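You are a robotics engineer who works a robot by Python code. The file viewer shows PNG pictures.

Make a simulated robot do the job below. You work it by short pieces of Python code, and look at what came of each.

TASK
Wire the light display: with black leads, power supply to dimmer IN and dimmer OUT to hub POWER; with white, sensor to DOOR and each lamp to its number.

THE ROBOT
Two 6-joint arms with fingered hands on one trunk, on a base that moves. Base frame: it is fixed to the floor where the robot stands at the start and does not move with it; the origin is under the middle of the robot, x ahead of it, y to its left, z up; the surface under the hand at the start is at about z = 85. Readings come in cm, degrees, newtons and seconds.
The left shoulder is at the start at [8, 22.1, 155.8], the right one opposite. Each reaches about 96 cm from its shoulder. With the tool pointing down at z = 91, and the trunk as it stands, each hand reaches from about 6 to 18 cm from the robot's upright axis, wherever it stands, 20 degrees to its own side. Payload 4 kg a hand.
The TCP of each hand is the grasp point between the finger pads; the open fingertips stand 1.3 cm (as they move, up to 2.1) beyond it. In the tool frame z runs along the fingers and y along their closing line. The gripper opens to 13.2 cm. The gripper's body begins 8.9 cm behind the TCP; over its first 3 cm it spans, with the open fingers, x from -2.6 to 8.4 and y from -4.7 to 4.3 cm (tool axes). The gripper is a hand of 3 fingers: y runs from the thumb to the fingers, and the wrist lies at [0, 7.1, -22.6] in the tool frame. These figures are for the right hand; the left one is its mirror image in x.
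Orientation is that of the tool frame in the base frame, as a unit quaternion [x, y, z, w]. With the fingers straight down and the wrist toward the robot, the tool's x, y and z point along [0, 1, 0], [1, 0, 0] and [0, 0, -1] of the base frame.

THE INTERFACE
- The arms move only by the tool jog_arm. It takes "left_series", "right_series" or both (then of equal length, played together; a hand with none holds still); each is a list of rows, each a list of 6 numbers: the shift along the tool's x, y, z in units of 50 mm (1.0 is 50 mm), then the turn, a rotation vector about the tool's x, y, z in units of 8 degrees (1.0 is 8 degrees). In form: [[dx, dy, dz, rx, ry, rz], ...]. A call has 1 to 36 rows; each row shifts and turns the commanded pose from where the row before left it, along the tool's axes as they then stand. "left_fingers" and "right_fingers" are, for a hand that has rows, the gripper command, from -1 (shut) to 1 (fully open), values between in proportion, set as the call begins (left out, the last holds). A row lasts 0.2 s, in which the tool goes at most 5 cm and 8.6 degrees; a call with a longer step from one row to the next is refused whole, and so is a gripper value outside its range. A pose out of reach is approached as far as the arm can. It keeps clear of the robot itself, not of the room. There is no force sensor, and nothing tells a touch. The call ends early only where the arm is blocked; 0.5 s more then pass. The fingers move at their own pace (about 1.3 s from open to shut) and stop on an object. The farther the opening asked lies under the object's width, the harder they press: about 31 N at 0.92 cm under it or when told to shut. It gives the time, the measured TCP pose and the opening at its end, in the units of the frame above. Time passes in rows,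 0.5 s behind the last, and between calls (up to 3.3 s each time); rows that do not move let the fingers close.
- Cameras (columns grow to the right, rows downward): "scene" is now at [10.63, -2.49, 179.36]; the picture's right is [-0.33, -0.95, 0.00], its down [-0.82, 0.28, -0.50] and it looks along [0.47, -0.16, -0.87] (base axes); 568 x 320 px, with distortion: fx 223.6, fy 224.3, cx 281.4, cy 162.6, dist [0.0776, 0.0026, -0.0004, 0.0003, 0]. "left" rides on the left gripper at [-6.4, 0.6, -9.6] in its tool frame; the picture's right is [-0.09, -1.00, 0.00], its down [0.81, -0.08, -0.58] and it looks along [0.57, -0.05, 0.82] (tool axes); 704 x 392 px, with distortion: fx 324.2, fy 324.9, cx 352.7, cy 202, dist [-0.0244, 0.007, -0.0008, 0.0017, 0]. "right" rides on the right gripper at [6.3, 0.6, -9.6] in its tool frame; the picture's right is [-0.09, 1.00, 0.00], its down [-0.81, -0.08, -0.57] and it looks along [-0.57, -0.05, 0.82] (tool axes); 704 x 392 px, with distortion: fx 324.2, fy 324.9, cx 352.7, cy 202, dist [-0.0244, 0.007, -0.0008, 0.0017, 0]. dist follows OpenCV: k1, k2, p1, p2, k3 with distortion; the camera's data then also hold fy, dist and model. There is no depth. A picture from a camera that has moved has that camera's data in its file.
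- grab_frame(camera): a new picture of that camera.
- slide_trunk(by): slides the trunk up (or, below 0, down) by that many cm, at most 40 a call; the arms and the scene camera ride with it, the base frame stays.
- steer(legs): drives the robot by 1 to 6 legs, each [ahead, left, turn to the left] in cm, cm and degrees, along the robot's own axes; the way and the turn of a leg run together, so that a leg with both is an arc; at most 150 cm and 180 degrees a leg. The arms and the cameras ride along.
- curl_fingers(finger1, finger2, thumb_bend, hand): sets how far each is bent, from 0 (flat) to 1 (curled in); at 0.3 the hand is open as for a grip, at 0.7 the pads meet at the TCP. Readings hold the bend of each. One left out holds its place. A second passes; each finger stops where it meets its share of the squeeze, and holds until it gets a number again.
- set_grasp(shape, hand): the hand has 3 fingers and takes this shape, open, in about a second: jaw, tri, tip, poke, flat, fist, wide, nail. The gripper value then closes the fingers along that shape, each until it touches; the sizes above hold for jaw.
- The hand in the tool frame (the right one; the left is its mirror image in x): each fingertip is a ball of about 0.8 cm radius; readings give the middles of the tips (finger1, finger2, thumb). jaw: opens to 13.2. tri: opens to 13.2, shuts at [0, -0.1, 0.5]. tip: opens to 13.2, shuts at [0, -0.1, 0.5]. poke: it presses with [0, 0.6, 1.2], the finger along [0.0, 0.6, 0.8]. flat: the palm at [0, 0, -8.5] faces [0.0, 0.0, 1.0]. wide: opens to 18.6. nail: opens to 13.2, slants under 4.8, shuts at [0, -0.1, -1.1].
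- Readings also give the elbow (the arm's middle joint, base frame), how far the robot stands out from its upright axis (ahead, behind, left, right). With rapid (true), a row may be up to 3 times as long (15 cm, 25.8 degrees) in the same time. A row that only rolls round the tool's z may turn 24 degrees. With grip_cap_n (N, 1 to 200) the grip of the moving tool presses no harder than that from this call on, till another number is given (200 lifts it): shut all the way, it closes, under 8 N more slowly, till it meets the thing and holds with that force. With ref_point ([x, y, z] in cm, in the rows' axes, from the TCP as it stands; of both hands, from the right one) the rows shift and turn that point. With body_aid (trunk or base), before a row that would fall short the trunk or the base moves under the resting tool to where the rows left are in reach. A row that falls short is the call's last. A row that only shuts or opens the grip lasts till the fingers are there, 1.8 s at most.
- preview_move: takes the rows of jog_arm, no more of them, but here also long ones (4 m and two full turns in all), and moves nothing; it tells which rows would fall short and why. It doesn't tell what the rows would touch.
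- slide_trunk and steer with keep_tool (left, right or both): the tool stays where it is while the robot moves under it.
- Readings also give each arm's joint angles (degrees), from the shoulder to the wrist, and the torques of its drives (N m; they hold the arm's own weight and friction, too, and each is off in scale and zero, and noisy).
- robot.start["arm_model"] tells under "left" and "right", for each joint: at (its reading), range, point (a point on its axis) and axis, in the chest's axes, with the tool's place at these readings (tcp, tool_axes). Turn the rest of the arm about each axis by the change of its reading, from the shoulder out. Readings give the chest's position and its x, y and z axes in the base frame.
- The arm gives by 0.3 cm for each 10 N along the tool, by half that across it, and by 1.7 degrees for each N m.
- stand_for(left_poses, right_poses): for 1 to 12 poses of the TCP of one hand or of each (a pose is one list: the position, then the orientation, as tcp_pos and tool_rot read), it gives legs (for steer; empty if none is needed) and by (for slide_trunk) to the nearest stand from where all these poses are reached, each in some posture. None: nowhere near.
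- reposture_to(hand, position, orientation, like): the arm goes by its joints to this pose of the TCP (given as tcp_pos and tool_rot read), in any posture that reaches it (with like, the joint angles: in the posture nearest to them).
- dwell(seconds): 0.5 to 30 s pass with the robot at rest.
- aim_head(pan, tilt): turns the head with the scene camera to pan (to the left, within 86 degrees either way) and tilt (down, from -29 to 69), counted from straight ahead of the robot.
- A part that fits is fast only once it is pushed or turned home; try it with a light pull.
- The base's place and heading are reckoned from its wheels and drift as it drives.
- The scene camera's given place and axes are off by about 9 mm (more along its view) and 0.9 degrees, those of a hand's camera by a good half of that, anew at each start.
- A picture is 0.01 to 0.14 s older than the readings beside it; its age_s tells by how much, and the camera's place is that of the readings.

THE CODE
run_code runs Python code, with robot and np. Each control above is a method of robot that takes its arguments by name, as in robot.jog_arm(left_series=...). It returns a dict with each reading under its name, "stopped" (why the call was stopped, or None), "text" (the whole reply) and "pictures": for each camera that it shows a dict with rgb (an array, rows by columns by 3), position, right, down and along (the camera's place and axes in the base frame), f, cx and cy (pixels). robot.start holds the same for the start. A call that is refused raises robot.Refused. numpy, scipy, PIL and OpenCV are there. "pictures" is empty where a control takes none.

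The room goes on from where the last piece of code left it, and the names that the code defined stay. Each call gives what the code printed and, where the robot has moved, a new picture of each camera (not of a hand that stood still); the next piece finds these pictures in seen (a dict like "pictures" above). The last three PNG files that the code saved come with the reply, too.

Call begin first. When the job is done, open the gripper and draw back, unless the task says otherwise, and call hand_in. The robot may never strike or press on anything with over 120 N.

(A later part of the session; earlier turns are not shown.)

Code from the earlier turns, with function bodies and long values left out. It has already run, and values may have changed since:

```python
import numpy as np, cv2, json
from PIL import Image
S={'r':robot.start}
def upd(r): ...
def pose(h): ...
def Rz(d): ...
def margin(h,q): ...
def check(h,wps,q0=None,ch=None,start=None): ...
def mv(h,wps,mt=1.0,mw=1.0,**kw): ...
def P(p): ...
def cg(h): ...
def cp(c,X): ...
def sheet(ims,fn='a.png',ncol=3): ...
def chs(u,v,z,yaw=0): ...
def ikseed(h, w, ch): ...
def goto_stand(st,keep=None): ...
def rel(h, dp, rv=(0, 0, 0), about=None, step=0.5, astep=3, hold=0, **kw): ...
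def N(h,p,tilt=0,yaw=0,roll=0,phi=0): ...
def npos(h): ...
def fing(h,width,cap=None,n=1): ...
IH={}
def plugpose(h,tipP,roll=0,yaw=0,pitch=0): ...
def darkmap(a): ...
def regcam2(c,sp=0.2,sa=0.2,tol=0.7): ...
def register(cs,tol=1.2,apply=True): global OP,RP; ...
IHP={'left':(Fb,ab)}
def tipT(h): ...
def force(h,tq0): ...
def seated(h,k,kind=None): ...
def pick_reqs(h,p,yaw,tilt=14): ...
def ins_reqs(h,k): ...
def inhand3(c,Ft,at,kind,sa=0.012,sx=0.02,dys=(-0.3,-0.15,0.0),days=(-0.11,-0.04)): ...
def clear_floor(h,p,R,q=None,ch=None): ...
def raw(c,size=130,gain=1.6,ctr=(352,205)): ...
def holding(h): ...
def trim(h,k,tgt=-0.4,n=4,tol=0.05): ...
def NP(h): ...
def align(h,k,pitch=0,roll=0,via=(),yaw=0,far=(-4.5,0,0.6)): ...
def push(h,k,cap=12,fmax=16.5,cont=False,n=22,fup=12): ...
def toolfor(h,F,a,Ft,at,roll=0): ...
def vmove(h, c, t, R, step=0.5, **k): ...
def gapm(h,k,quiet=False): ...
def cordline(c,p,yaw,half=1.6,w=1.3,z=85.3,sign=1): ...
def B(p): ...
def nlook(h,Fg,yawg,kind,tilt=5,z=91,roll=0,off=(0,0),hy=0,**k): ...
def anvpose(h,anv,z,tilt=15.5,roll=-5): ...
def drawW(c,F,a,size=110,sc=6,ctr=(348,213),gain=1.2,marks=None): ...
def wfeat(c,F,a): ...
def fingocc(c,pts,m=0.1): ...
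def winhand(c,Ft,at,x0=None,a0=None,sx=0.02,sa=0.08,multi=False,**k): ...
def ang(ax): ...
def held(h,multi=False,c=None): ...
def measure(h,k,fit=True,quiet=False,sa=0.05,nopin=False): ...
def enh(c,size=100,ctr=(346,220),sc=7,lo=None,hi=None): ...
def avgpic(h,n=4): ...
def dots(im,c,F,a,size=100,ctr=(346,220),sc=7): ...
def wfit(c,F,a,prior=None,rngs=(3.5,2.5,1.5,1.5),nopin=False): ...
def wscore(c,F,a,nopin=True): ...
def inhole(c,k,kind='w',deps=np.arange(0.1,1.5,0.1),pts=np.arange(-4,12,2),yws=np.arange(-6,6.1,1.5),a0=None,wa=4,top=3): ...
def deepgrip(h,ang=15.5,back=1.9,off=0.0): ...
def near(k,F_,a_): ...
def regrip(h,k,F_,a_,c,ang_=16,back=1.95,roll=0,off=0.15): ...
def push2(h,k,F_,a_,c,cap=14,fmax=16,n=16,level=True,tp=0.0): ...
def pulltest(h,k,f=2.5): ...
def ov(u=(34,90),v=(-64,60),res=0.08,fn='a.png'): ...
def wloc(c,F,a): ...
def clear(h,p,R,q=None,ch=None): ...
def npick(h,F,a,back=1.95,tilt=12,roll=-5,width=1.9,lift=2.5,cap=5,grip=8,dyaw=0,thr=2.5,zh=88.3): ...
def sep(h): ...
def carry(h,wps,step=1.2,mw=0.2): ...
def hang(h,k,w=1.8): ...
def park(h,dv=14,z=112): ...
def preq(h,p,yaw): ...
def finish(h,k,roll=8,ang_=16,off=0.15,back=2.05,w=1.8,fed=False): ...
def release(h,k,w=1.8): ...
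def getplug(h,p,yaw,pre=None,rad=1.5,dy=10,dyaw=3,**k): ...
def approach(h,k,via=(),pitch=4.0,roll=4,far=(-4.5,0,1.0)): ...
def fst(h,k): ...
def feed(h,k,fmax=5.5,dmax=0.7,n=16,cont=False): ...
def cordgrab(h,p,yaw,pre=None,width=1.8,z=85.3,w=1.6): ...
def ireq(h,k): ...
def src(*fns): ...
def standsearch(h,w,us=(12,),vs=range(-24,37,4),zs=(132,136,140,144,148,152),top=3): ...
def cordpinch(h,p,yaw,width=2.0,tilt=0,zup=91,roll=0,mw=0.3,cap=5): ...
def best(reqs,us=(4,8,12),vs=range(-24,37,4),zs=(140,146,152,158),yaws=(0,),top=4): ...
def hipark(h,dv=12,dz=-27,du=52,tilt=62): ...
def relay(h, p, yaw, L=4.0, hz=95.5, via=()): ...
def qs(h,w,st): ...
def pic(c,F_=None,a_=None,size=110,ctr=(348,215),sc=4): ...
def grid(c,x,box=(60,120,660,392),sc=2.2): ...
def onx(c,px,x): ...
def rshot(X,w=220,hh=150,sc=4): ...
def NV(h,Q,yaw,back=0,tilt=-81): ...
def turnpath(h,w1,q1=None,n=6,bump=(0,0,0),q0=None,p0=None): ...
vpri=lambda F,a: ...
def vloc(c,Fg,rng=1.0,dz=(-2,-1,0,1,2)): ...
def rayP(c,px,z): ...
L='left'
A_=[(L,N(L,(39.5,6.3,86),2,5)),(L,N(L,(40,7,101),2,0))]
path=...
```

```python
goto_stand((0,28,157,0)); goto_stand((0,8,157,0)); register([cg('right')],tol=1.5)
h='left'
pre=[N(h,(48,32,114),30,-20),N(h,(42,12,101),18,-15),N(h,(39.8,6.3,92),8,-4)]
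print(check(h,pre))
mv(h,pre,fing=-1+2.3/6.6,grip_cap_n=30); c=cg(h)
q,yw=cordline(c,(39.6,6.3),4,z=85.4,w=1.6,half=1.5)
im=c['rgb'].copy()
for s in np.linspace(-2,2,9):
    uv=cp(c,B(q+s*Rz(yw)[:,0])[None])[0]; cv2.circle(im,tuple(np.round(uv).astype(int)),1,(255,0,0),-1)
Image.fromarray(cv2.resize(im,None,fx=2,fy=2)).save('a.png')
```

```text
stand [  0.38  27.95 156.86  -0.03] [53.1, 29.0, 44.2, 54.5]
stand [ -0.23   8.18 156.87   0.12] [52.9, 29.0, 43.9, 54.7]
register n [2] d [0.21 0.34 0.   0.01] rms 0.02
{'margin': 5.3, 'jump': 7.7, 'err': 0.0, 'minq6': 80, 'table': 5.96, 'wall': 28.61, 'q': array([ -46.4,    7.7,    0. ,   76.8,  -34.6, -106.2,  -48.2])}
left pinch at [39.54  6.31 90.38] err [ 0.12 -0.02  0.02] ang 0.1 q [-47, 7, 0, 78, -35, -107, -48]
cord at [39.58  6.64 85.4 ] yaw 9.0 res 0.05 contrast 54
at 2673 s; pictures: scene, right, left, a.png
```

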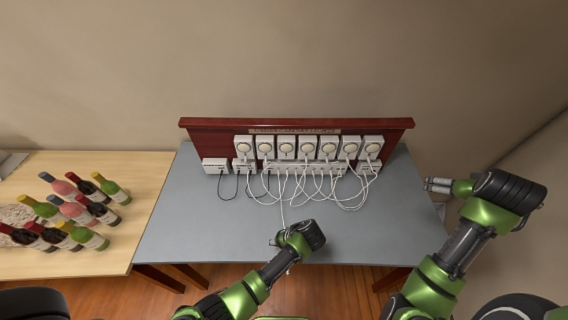

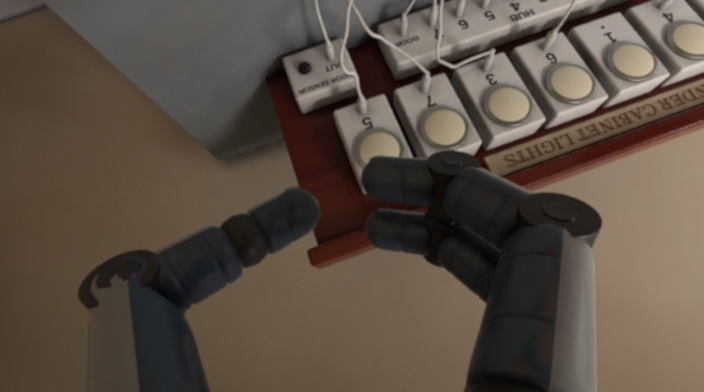

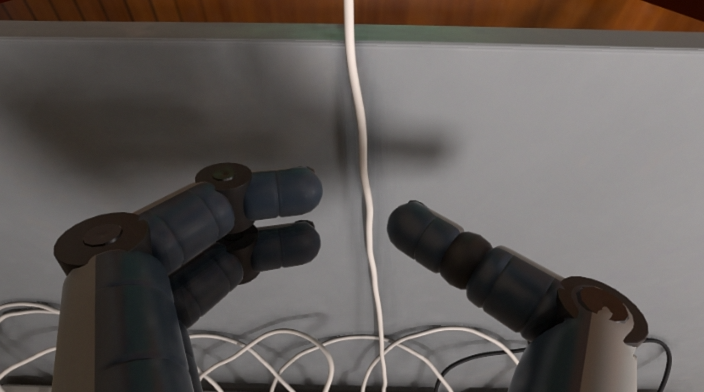

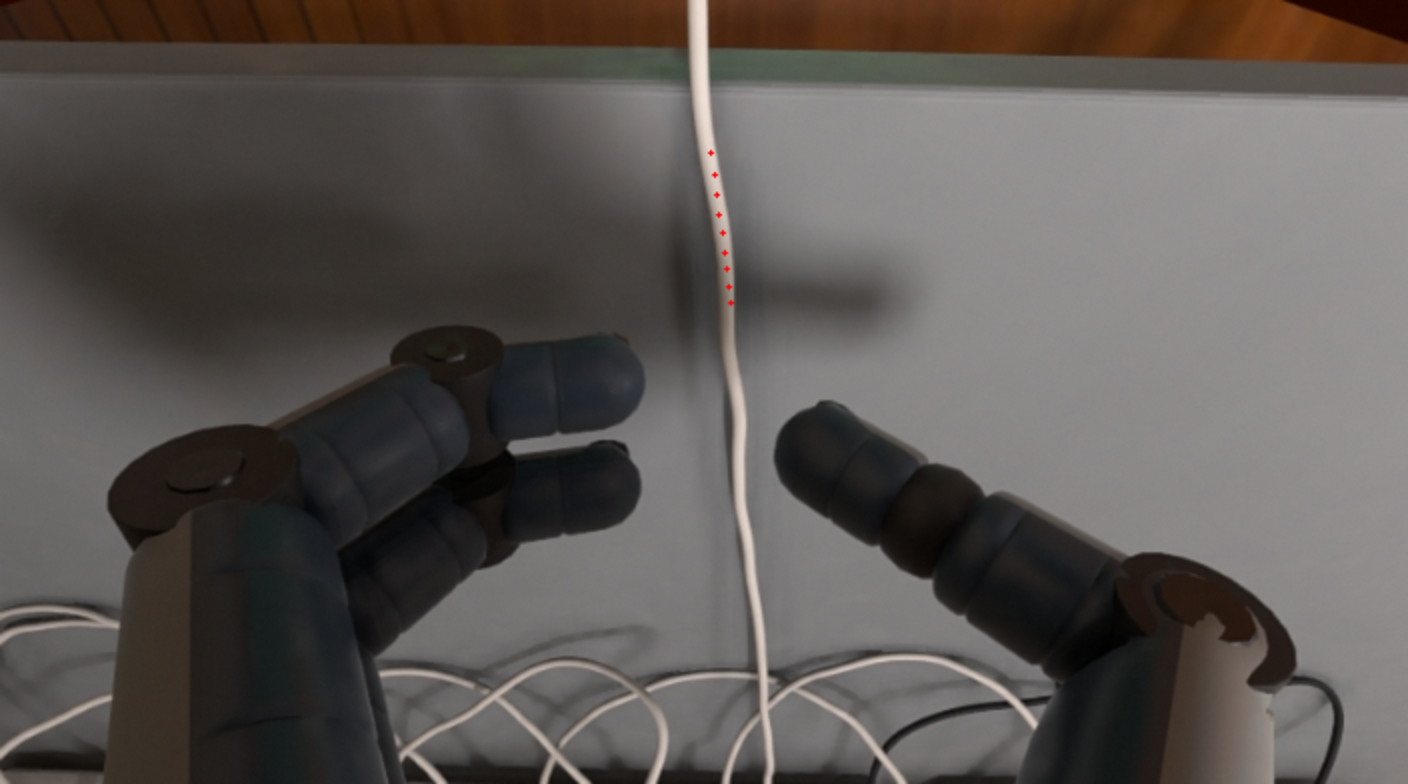

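```python
c1=c; rel(h,(0,3,0),step=1); c2=cg(h)
import io,contextlib
for u_ in (37.5,38.5,40,42):
    o=[]
    for z_ in (85.3,86.3):
        with contextlib.redirect_stdout(io.StringIO()):
            o.append([cordline(cc,(u_,6.5),5,z=z_,w=1.2,half=0.4)[0][1] for cc in (c1,c2)])
    o=np.array(o); dd=o[:,1]-o[:,0]; s=dd[0]/(dd[0]-dd[1]); print(u_,'z %.2f v %.2f'%(85.3+s,o[0,0]+s*(o[1,0]-o[0,0])))
```

```text
37.5 z 86.25 v 6.33
38.5 z 86.60 v 6.56
40 z 86.88 v 6.78
42 z 86.01 v 6.88
at 2674 s; pictures: scene, left
```

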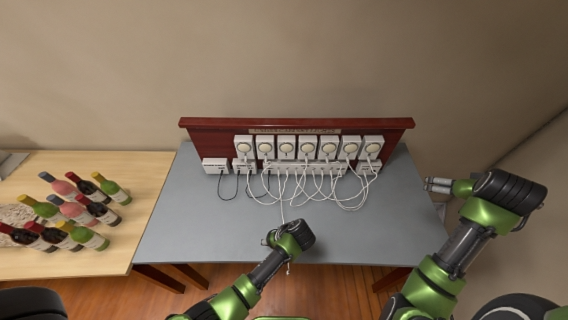

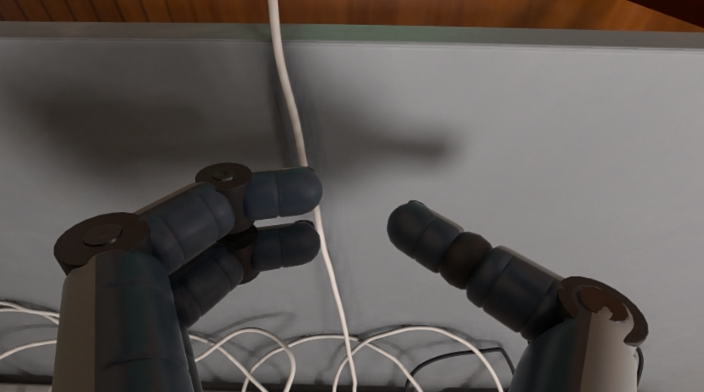

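```python
mv(h,[N(h,(38.8,6.55,90),5,0),N(h,(38.8,6.55,88),4,2)],mt=0,fing=-1+1.7/6.6,quiet=True,grip_cap_n=30)
c=cg(h); e=np.array([38.8,6.55,0])-P(c['t']+c['R']@NP(h)); rel(h,(e[0],e[1],86.35-npos(h)[2]),step=0.6); ims=[cg(h)['rgb']]; print(npos(h))
fing(h,0,cap=5); fing(h,0,cap=9); ims.append(cg(h)['rgb']); print(sep(h)); rel(h,(0.3,0,2.5),step=0.8); ims.append(cg(h)['rgb']); print(sep(h),S['r'][h+'_fingertips'])
Image.fromarray(np.hstack([i[:,150:550] for i in ims])).save('a.png')
```

```text
[38.88  6.32 86.17]
1.405
1.275 [[-1.25, 0.62, -0.93], [1.15, 0.49, -1.12], [-0.04, -0.72, -1.19]]
at 2680 s; pictures: scene, left, a.png
```

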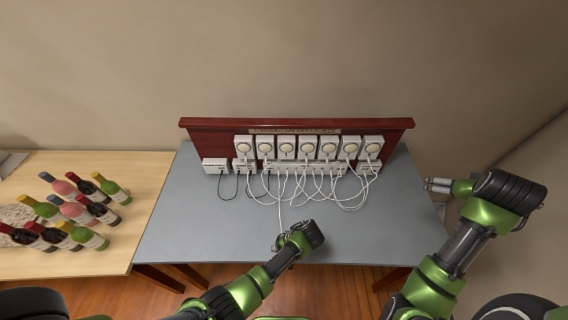

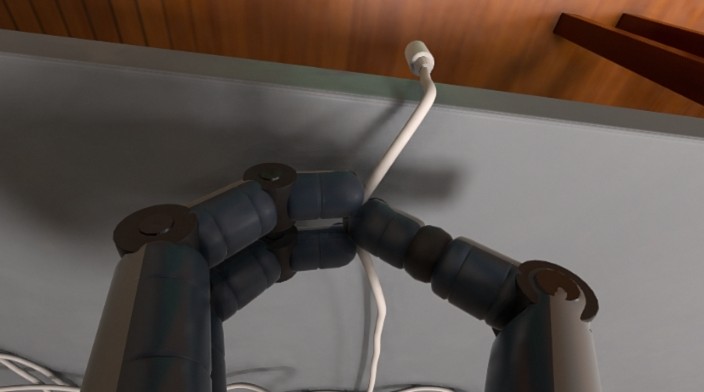

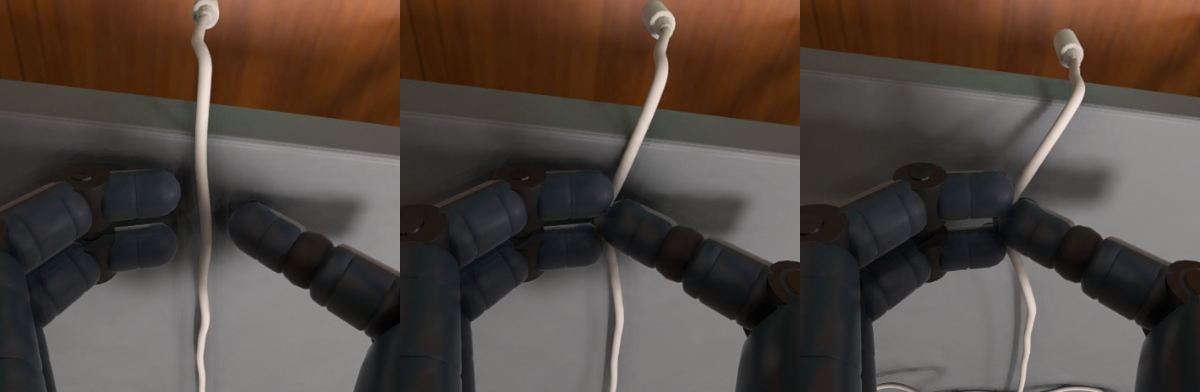

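```python
wps=[N(h,(39.8,6.5,93),9,-5),N(h,(41.6,7,100),15,-14)]; print(check(h,wps))
mv(h,wps[:1],step=1,astep=3,quiet=True); ims=[cg(h)['rgb']]; mv(h,wps[1:],step=1,astep=3,quiet=True); upd(robot.dwell(seconds=1.5)); c=cg(h); ims.append(c['rgb']); print(sep(h),npos(h))
Image.fromarray(np.hstack(ims)).save('a.png')
```

```text
{'margin': 7.9, 'jump': 6.2, 'err': 0.0, 'minq6': 106, 'table': 4.75, 'wall': 33.35, 'q': array([ -46.4,    2.3,    0. ,   95.9,  -42.5, -106.3,  -61.7])}
1.28 [41.76  6.67 99.96]
at 2687 s; pictures: scene, left, a.png
```

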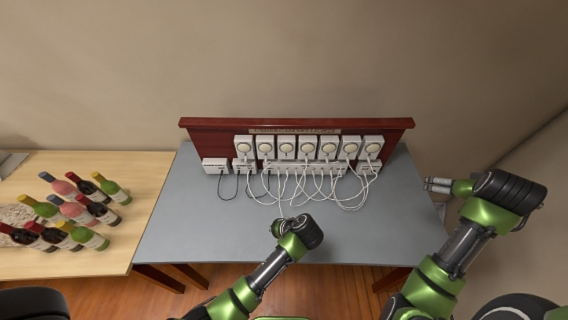

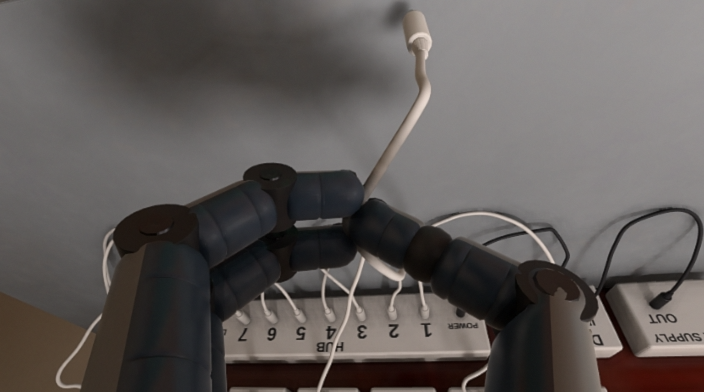

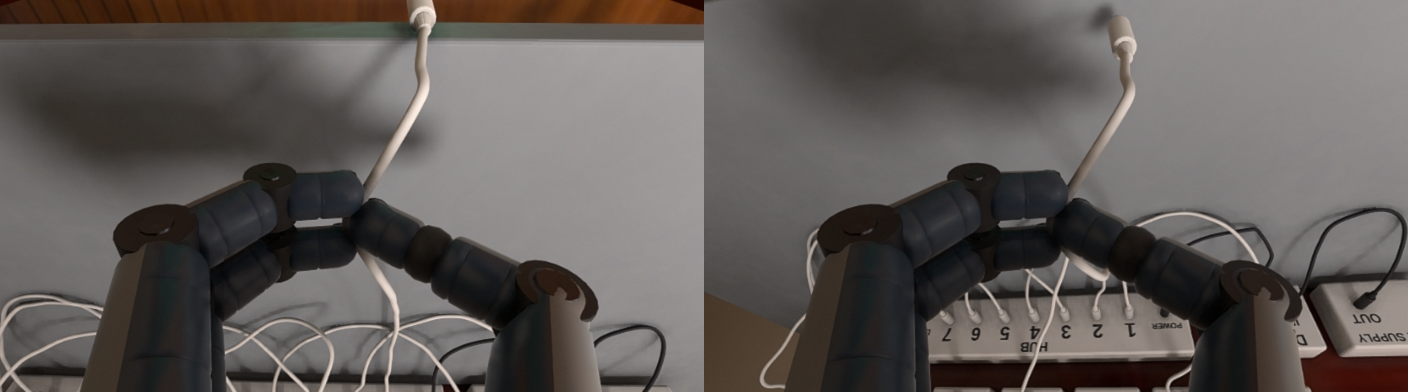

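```python
wps=[N(h,(44,13,102),14,-35),N(h,(47,22,102),10,-60),N(h,(48,27,101.5),6,-75)]; print(check(h,wps))
mv(h,wps,step=1,astep=3,quiet=True); upd(robot.dwell(seconds=2)); c=cg(h); print(sep(h),npos(h))
ov(u=(28,90),v=(-35,55),res=0.07)
```

```text
{'margin': 14.3, 'jump': 11.3, 'err': 0.0, 'minq6': 63, 'table': 14.43, 'wall': 23.38, 'q': array([  -5. ,   -6.7,    0. ,  109. ,   -9.2,  -63.1, -156.7])}
1.28 [ 47.92  27.16 101.59]
at 2694 s; pictures: scene, left, a.png
```

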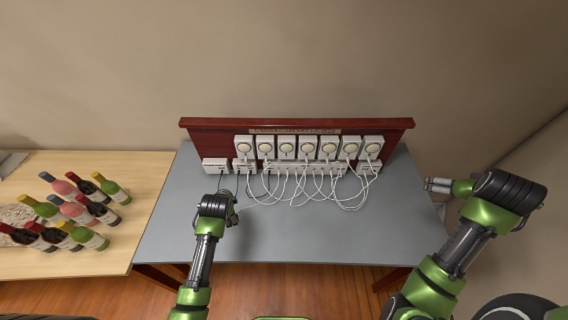

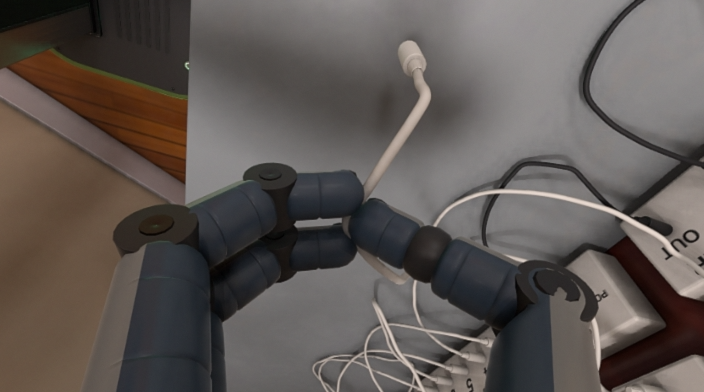

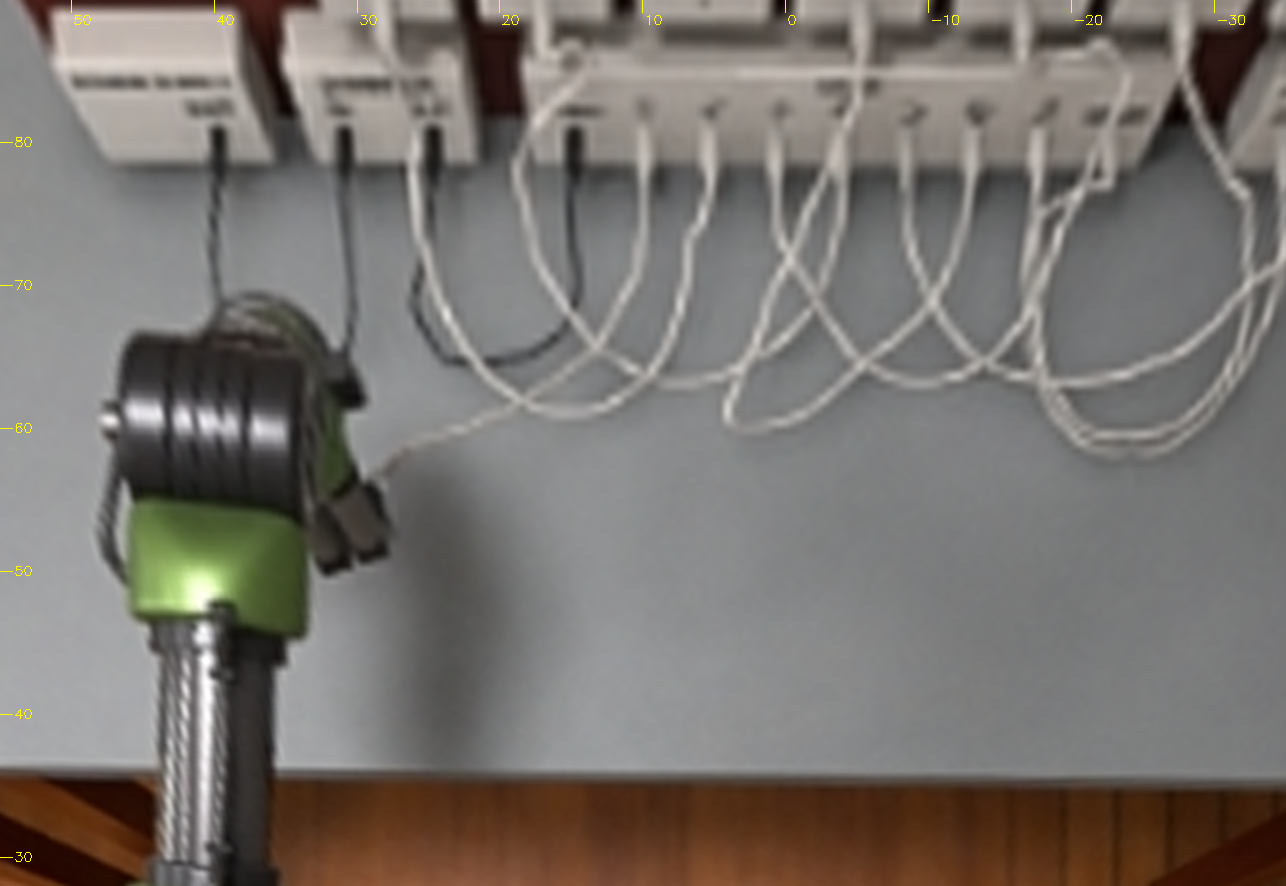

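```python
d=Rz(62)[:,0]; p0=np.array([48.5,27,98.3]); ims=[]
mv(h,[N(h,p0+[0,0,0.2],5,-75)],step=0.6,quiet=True); ims.append(cg(h)['rgb'])
for th in (25,50,75):
    t=np.radians(th); mv(h,[N(h,p0-d*5.2*np.sin(t)+[0,0,-5.2*(1-np.cos(t))-0.3],4,-75)],step=0.6,quiet=True); ims.append(cg(h)['rgb'])
Image.fromarray(np.vstack([np.hstack(ims[:2]),np.hstack(ims[2:])])).save('b.png'); print(npos(h))
```

```text
[45.98 22.61 93.99]
at 2701 s; pictures: scene, left, b.png
```

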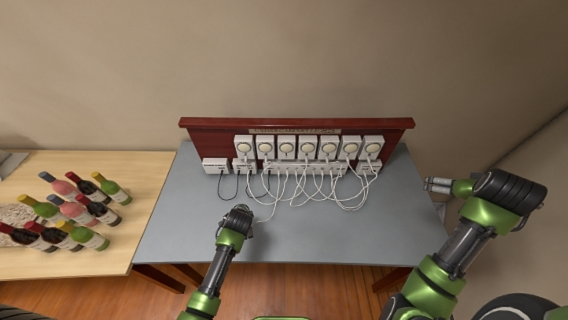

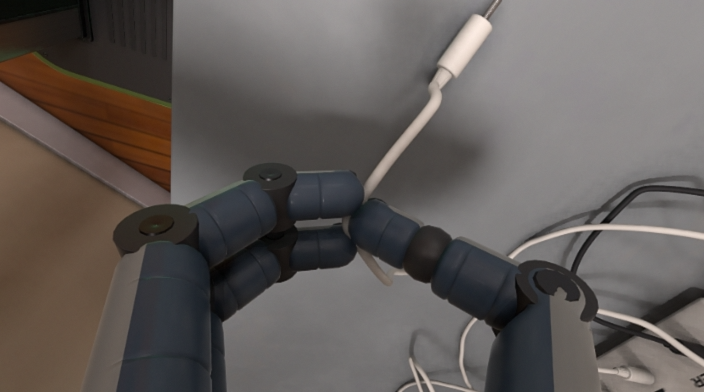

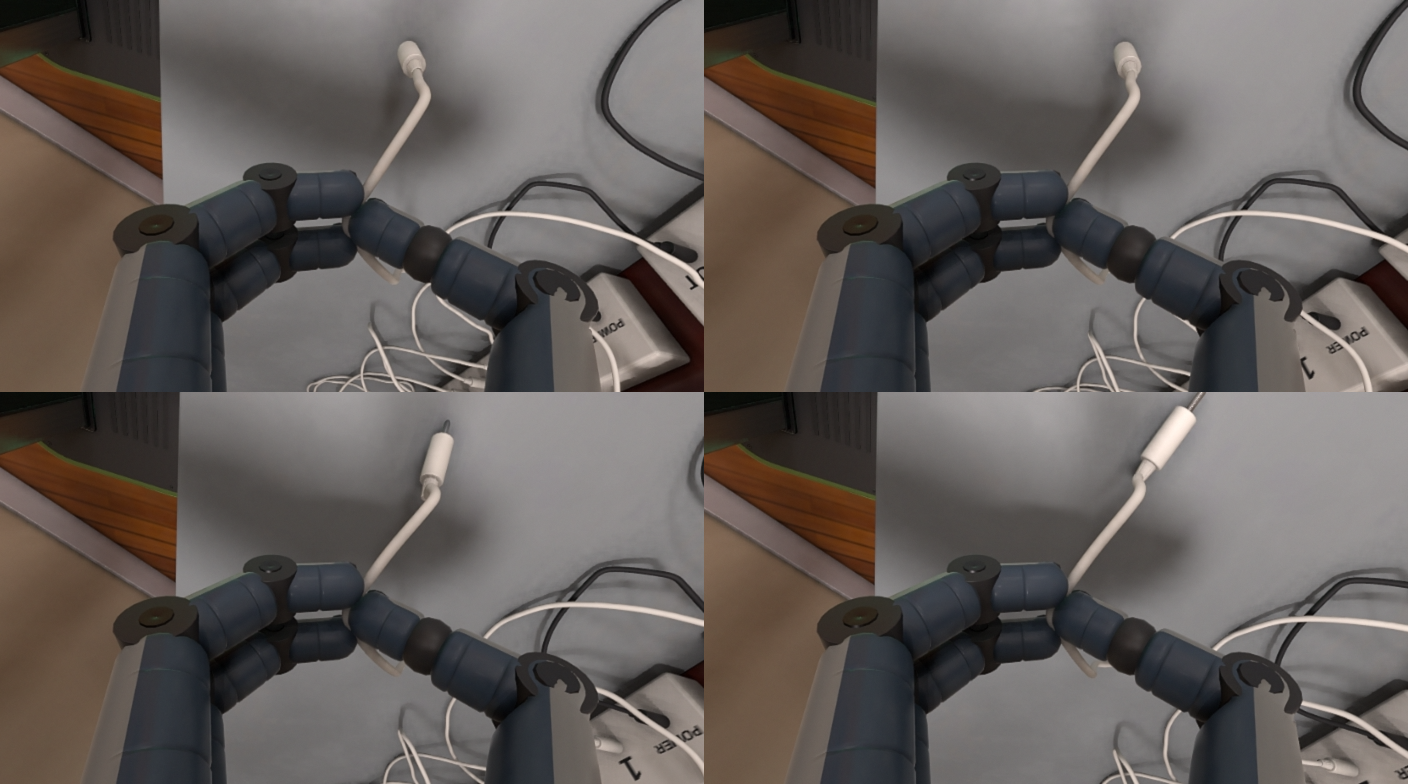

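```python
ims=[]; p1=npos(h); d=Rz(70)[:,0]
for s,z in ((2.0,92.6),(3.6,90.5),(4.8,88.3),(5.2,86.9)):
    pp=p1-d*s; mv(h,[N(h,(pp[0],pp[1],z),2,-75)],step=0.6,quiet=True,mt=0.3); ims.append(cg(h)['rgb'])
Image.fromarray(np.vstack([np.hstack(ims[:2]),np.hstack(ims[2:])])).save('b.png'); print(npos(h))
```

```text
[44.31 17.88 86.99]
at 2706 s; pictures: scene, left, b.png
```

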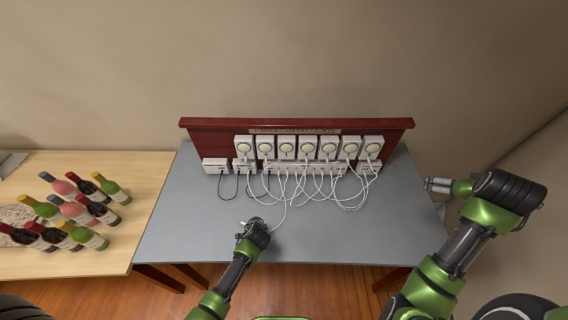

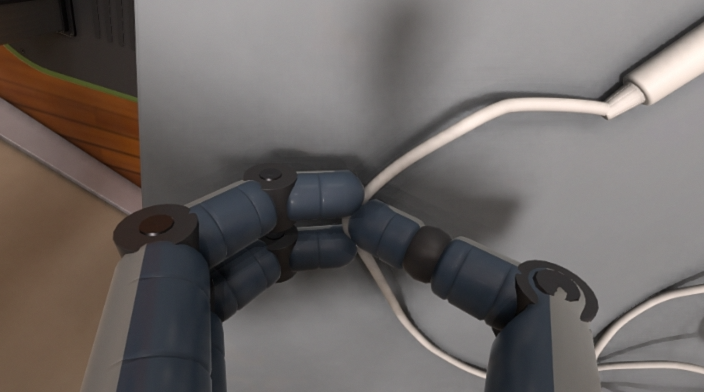

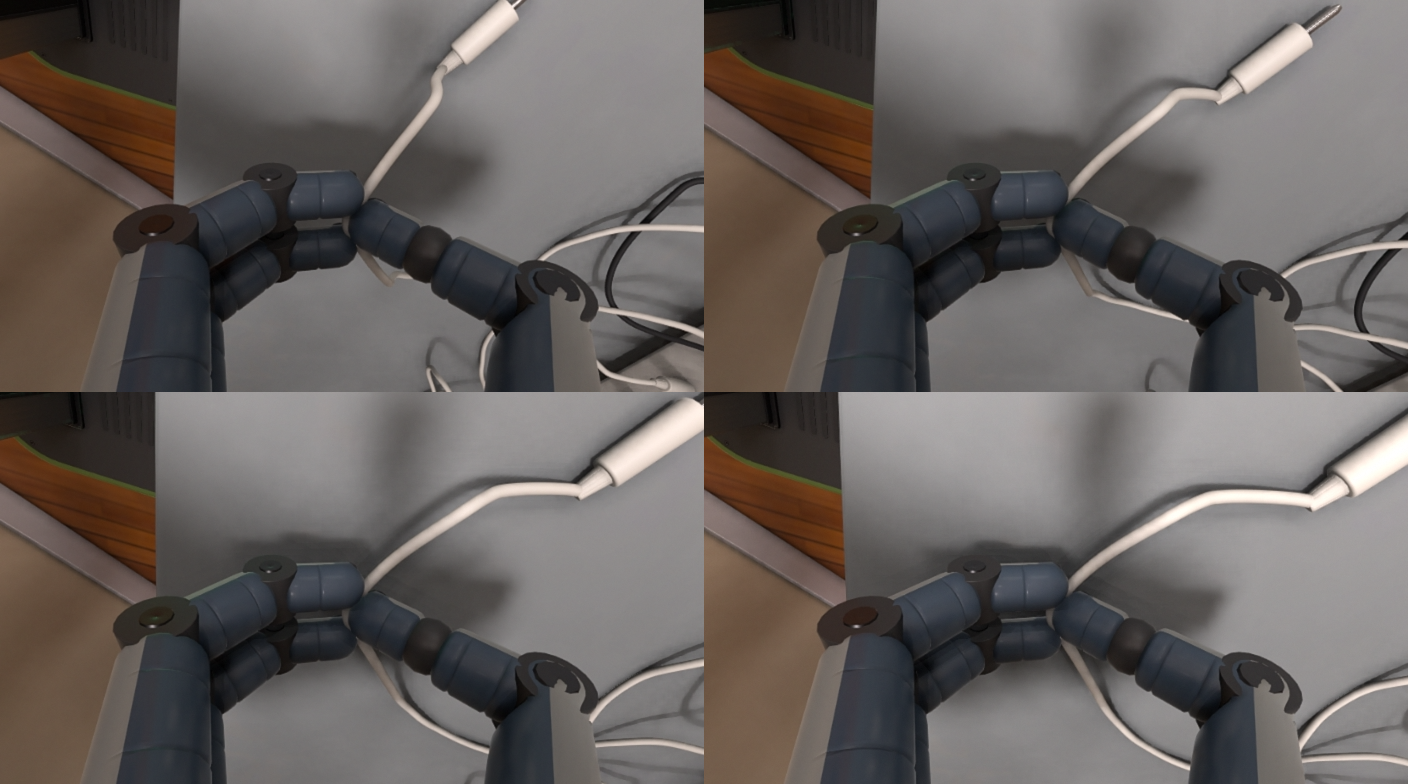

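```python
rel(h,(0,0,86.6-npos(h)[2]),step=0.5); fing(h,0,cap=4); fing(h,1.7,n=3); rel(h,(0,0,6),step=0.8)
mv(h,[N(h,(47,22,103),10,-60),N(h,(48,32,114),30,-20)],quiet=True); hipark('left',dv=12)
ov(u=(28,90),v=(-35,55),res=0.07)
```

```text
at 2716 s; pictures: scene, left, a.png
```

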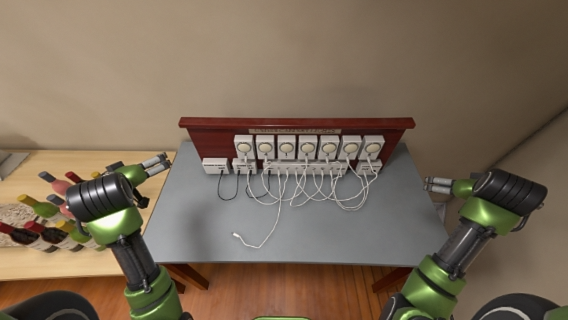

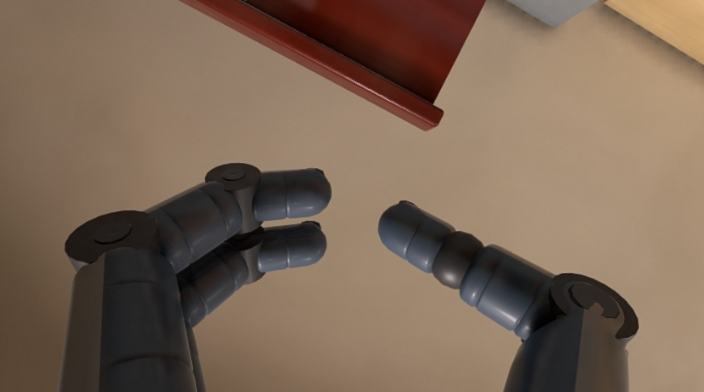

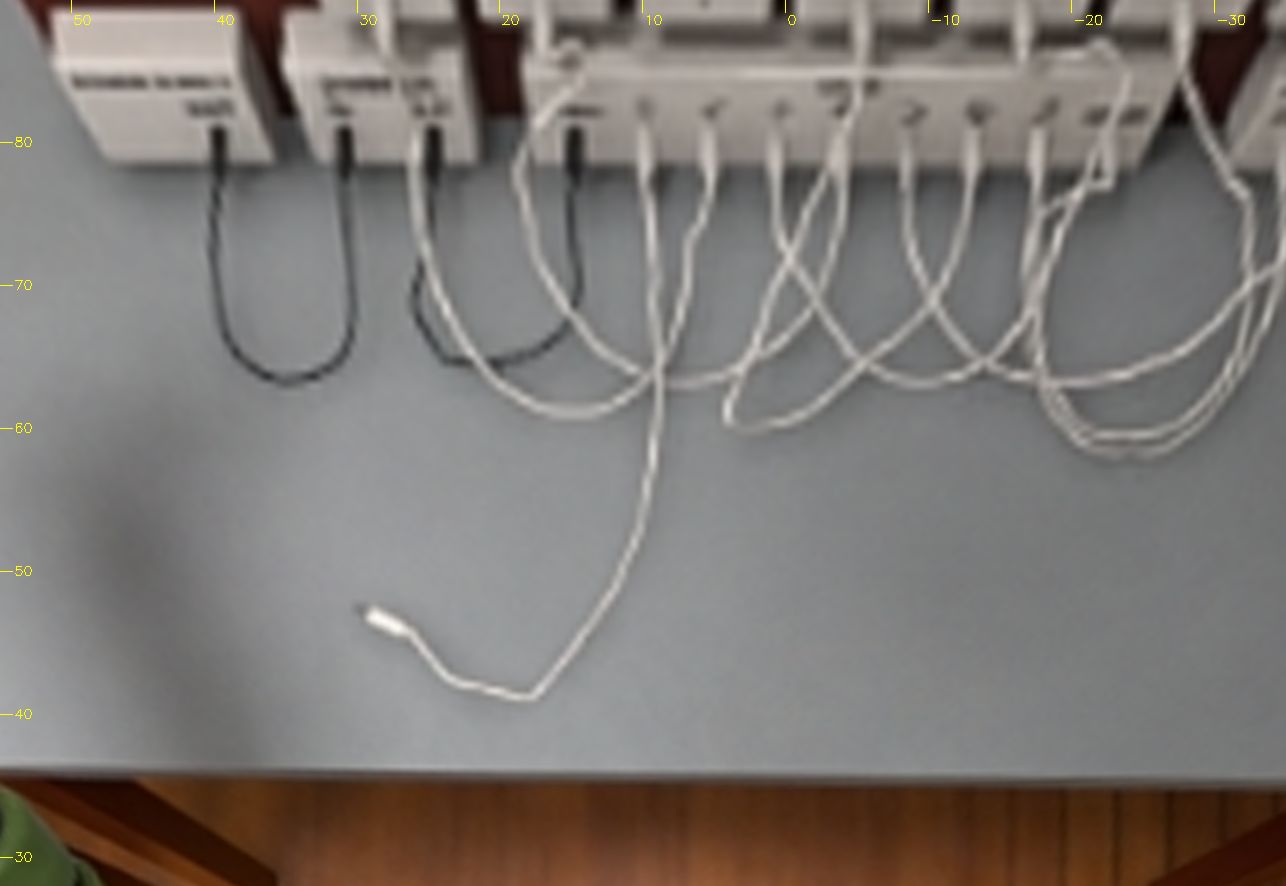

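```python
h='right'
print(best(preq(h,(46.2,27.3),69)+ireq(h,'L1'),us=(4,8,11),vs=range(16,37,4),zs=(146,152,157),top=8))
```

```text
[(36, (8, 36, 157, 0)), (35, (11, 36, 157, 0)), (33, (8, 32, 157, 0)), (32, (11, 32, 157, 0)), (32, (4, 36, 152, 0)), (30, (8, 36, 152, 0)), (30, (8, 28, 157, 0)), (29, (11, 36, 152, 0))]
at 2716 s; pictures: none, as the robot has not moved
```

```python
goto_stand((9,31,157,0)); register([cg('right')],tol=1.5)
pre=[N(h,(51,5,110),20,20),N(h,(47,22,102),10,55)]
print(check(h,pre))
print(getplug(h,(47,29),66,pre=pre,back=1.95))
```

```text
stand [  9.05  29.82 156.79   0.08] [53.1, 29.0, 43.8, 54.5]
register n [16] d [-0.15 -0.19 -0.04 -0.04] rms 0.15
{'margin': 14.0, 'jump': 6.1, 'err': 0.0, 'minq6': 79, 'table': 15.93, 'wall': 20.92, 'q': array([ -33.8,  -17. ,    0. ,  118.6,  -34.2,  -78.9, -107.6])}
fit inliers [(62, 103)] bias [0.1] 
located [46.79 29.58 85.67] yaw 68.0 score 0.23
touch 5 [45.85 27.59 85.92] 4.6
pre [-1.92 -0.46 -0.53] [-0.99 -0.12  0.12] lifted [-1.88 -0.35 -0.38] [-0.97 -0.21  0.12] [(43, 57)] [8, 17, 3, 5, 3, 2, 0, 3, 2] [[1.21, 1.07, -1.06], [-1.15, 0.93, -0.96], [0.05, -1.19, -1.19]]
sep 2.19
True
at 2732 s; pictures: scene, right, left, a.png
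```

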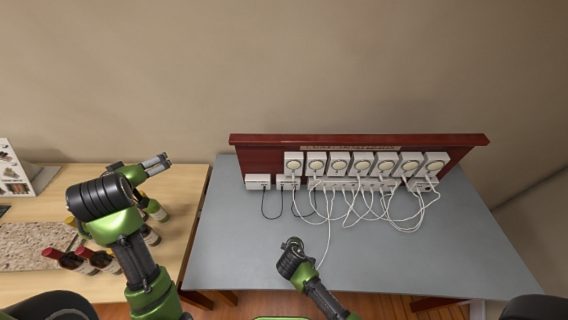

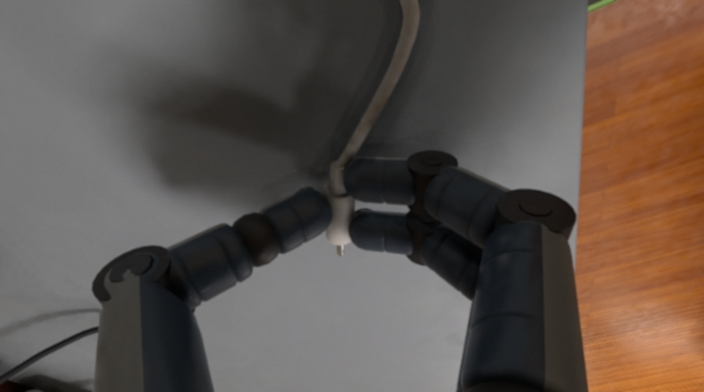

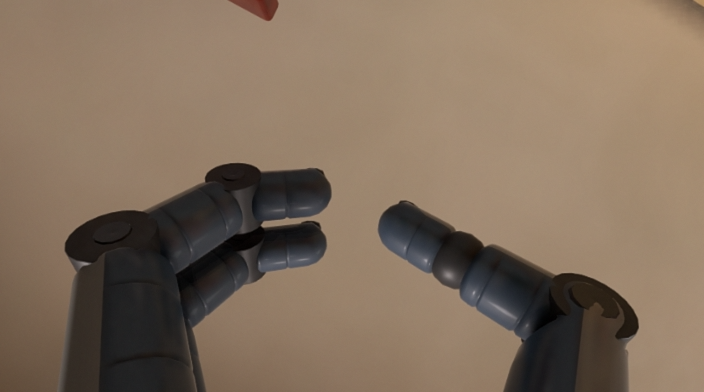

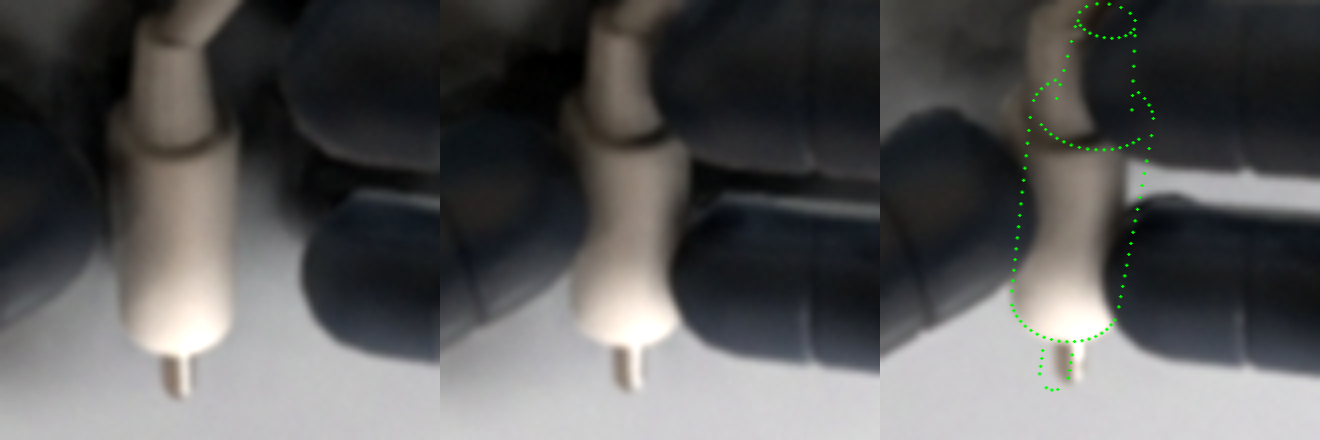

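```python
c=cg(h); x0=np.array([-1.82,-0.36,-0.55]); a0_=np.array([-0.985,-0.08,0.15]); a0_/=np.linalg.norm(a0_)
Ft,at,Fw,aw=winhand(c,x0,a0_,x0=x0,a0=a0_,sa=0.05); print(Ft,at,S['fit'],S['grp'],sep(h))
sheet([pic(c,size=120,ctr=(348,215),sc=5),pic(c,Fw,aw,size=120,ctr=(348,215),sc=5)],'b.png',2)
```

```text
[-1.8  -0.32 -0.45] [-0.98 -0.09  0.16] [(54, 71)] [14, 13, 6, 3, 3, 8, 2, 4, 1] 2.19
at 2732 s; pictures: b.png
```

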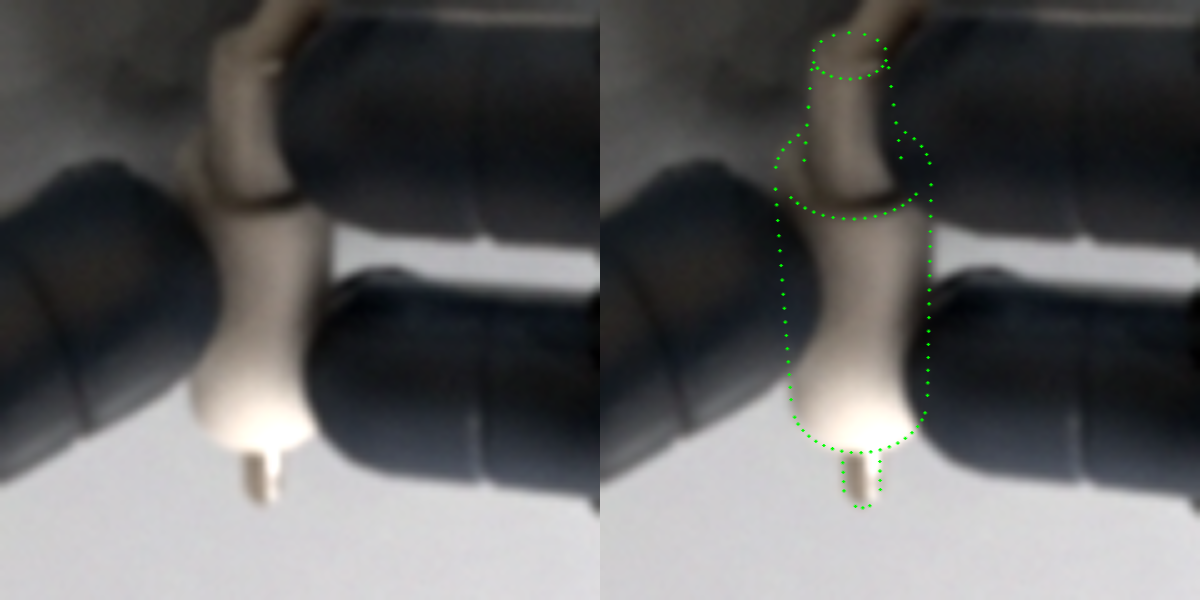

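```python
IH[h]=(Ft,at,'w'); IHP[h]=(Ft,at)
ims=[]
for w in [plugpose(h,(48.5,26,93),0,58,4),plugpose(h,(52,19,101),0,40,5),plugpose(h,(58,10,105),0,20,5),plugpose(h,(68,6.5,103),0,0,5.5)]:
    carry(h,[w]); ims.append(cg(h)['rgb'])
c=regcam2(cg(h)); print(winhand(c,Ft,at,x0=IHP[h][0],a0=IHP[h][1],sa=0.05)[:2],S['fit'])
Image.fromarray(np.clip(np.vstack([np.hstack(ims[:2]),np.hstack(ims[2:])])*1.3,0,255).astype(np.uint8)).save('a.png')
```

```text
sep [2.11]
sep [2.11]
sep [2.11]
sep [2.11]
(array([-1.79, -0.28, -0.38]), array([-0.98, -0.09,  0.17])) [(58, 75)]
at 2741 s; pictures: scene, right, a.png
```

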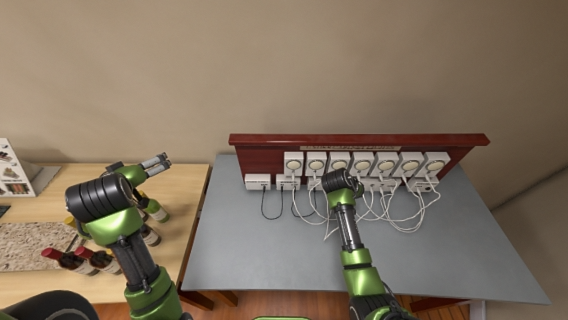

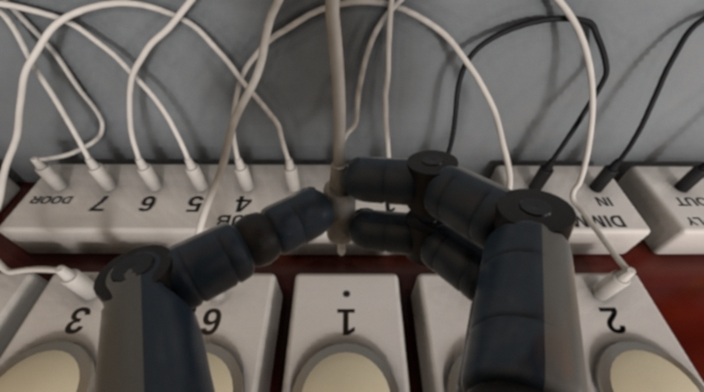

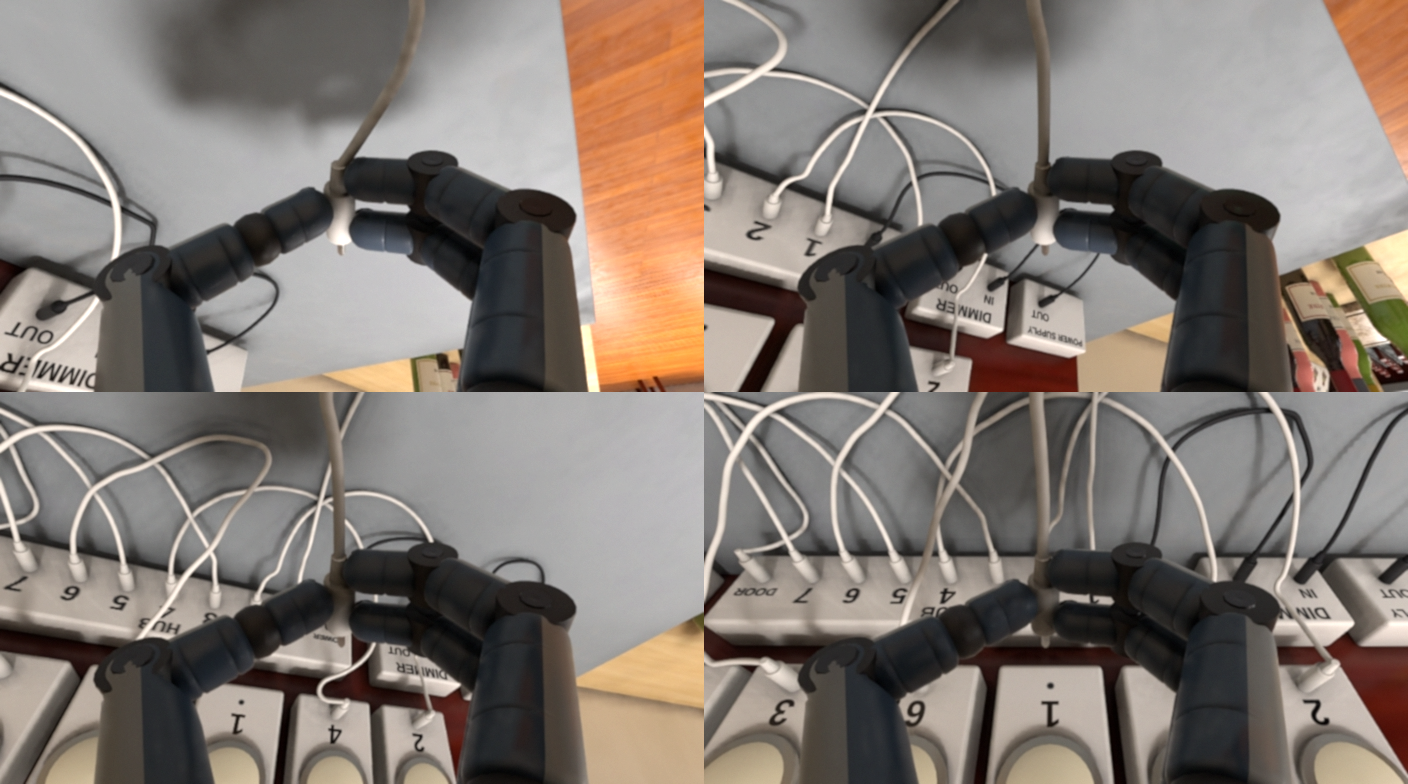

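```python
print(approach(h,'L1',via=[],pitch=5.5,roll=0))
```

```text
sep [2.11, 2.11]
tip-hole [-1.75  0.1   0.37] yaw 0.4 pitch 5.1 Ft [-1.79 -0.26 -0.39] [-0.98 -0.08  0.17] [(49, 64)] [8, 14, 8, 6, 4, 0, 0, 4, 5] lm 18 rms 0.10
tip-hole [-0.77  0.03  0.47] yaw 0.7 pitch 5.1 Ft [-1.79 -0.24 -0.38] [-0.98 -0.07  0.17] [(51, 67)] [8, 15, 9, 6, 6, 0, 2, 3, 2] lm 17 rms 0.09
clear 1.28 5
False
at 2745 s; pictures: scene, right, b.png
```

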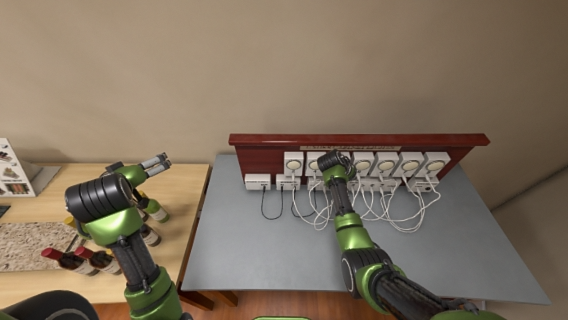

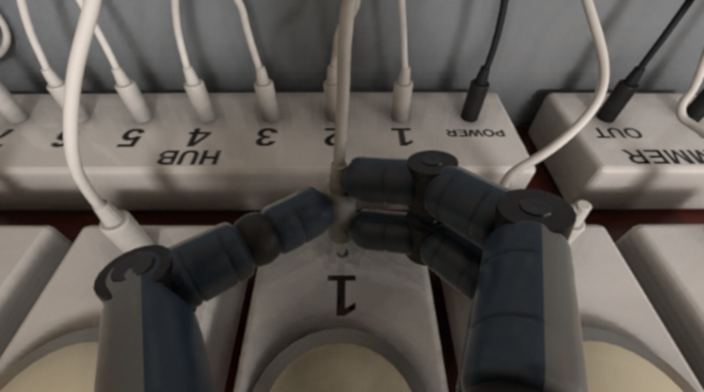

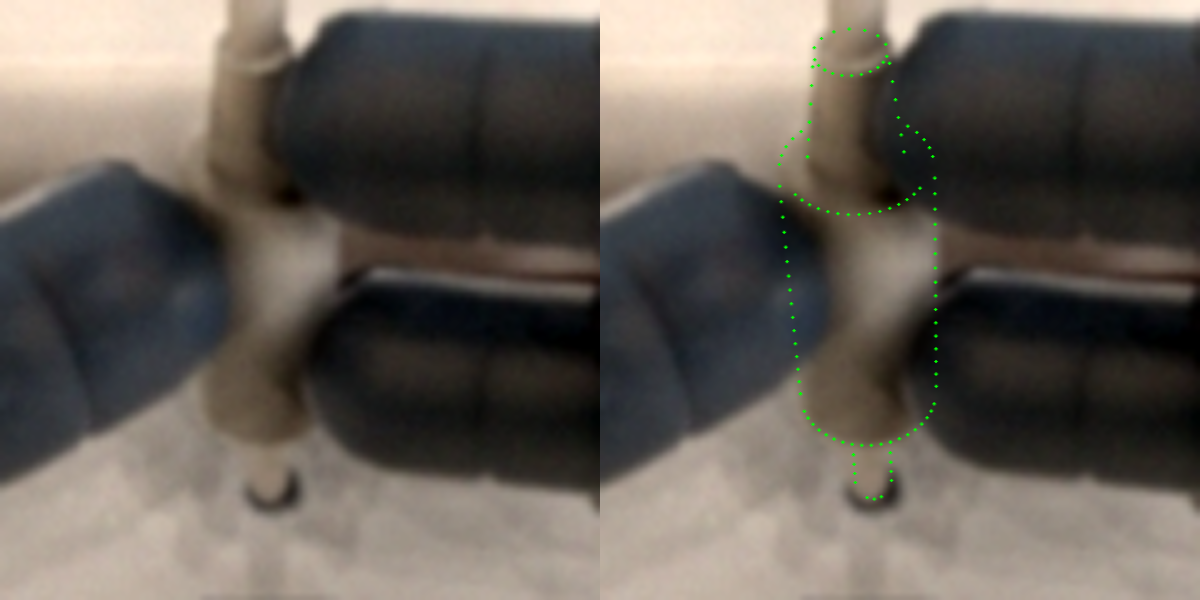

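```python
Ft,at,_=IH[h]; IH[h]=(Ft+[0,-0.02,0],at,'w'); IHP[h]=IH[h][:2]; ims=feed(h,'L1',fmax=5.5,dmax=0.7); sheet(ims[-6:],'a.png',3); print(S['e'])
```

```text
e [-0.11  0.02 -0.03] F [0. 0. 0.] yaw 0.6 pitch 5.1 clear 0.49 lm 16 sep 2.11
e [ 0.09 -0.01  0.08] F [-0.6  1.1  0.6] yaw 0.7 pitch 5.1 clear 0.36 lm 16 sep 2.15
e [0.2  0.02 0.09] F [-2.1  0.4 -0. ] yaw 0.6 pitch 5.2 clear 0.30 lm 16 sep 2.15
e [ 0.31 -0.02  0.13] F [-3.8  1.2  0.4] yaw 0.6 pitch 5.1 clear 0.28 lm 16 sep 2.16
e [0.39 0.01 0.21] F [-2.8  0.2 -1.3] yaw 0.6 pitch 5.1 clear 0.36 lm 16 sep 2.16
e [ 0.66 -0.02  0.24] F [-4.3  1.1 -0.1] yaw 0.6 pitch 5.1 clear 0.33 lm 16 sep 2.16
[ 0.86 -0.02  0.24]
at 2750 s; pictures: scene, right, a.png
```

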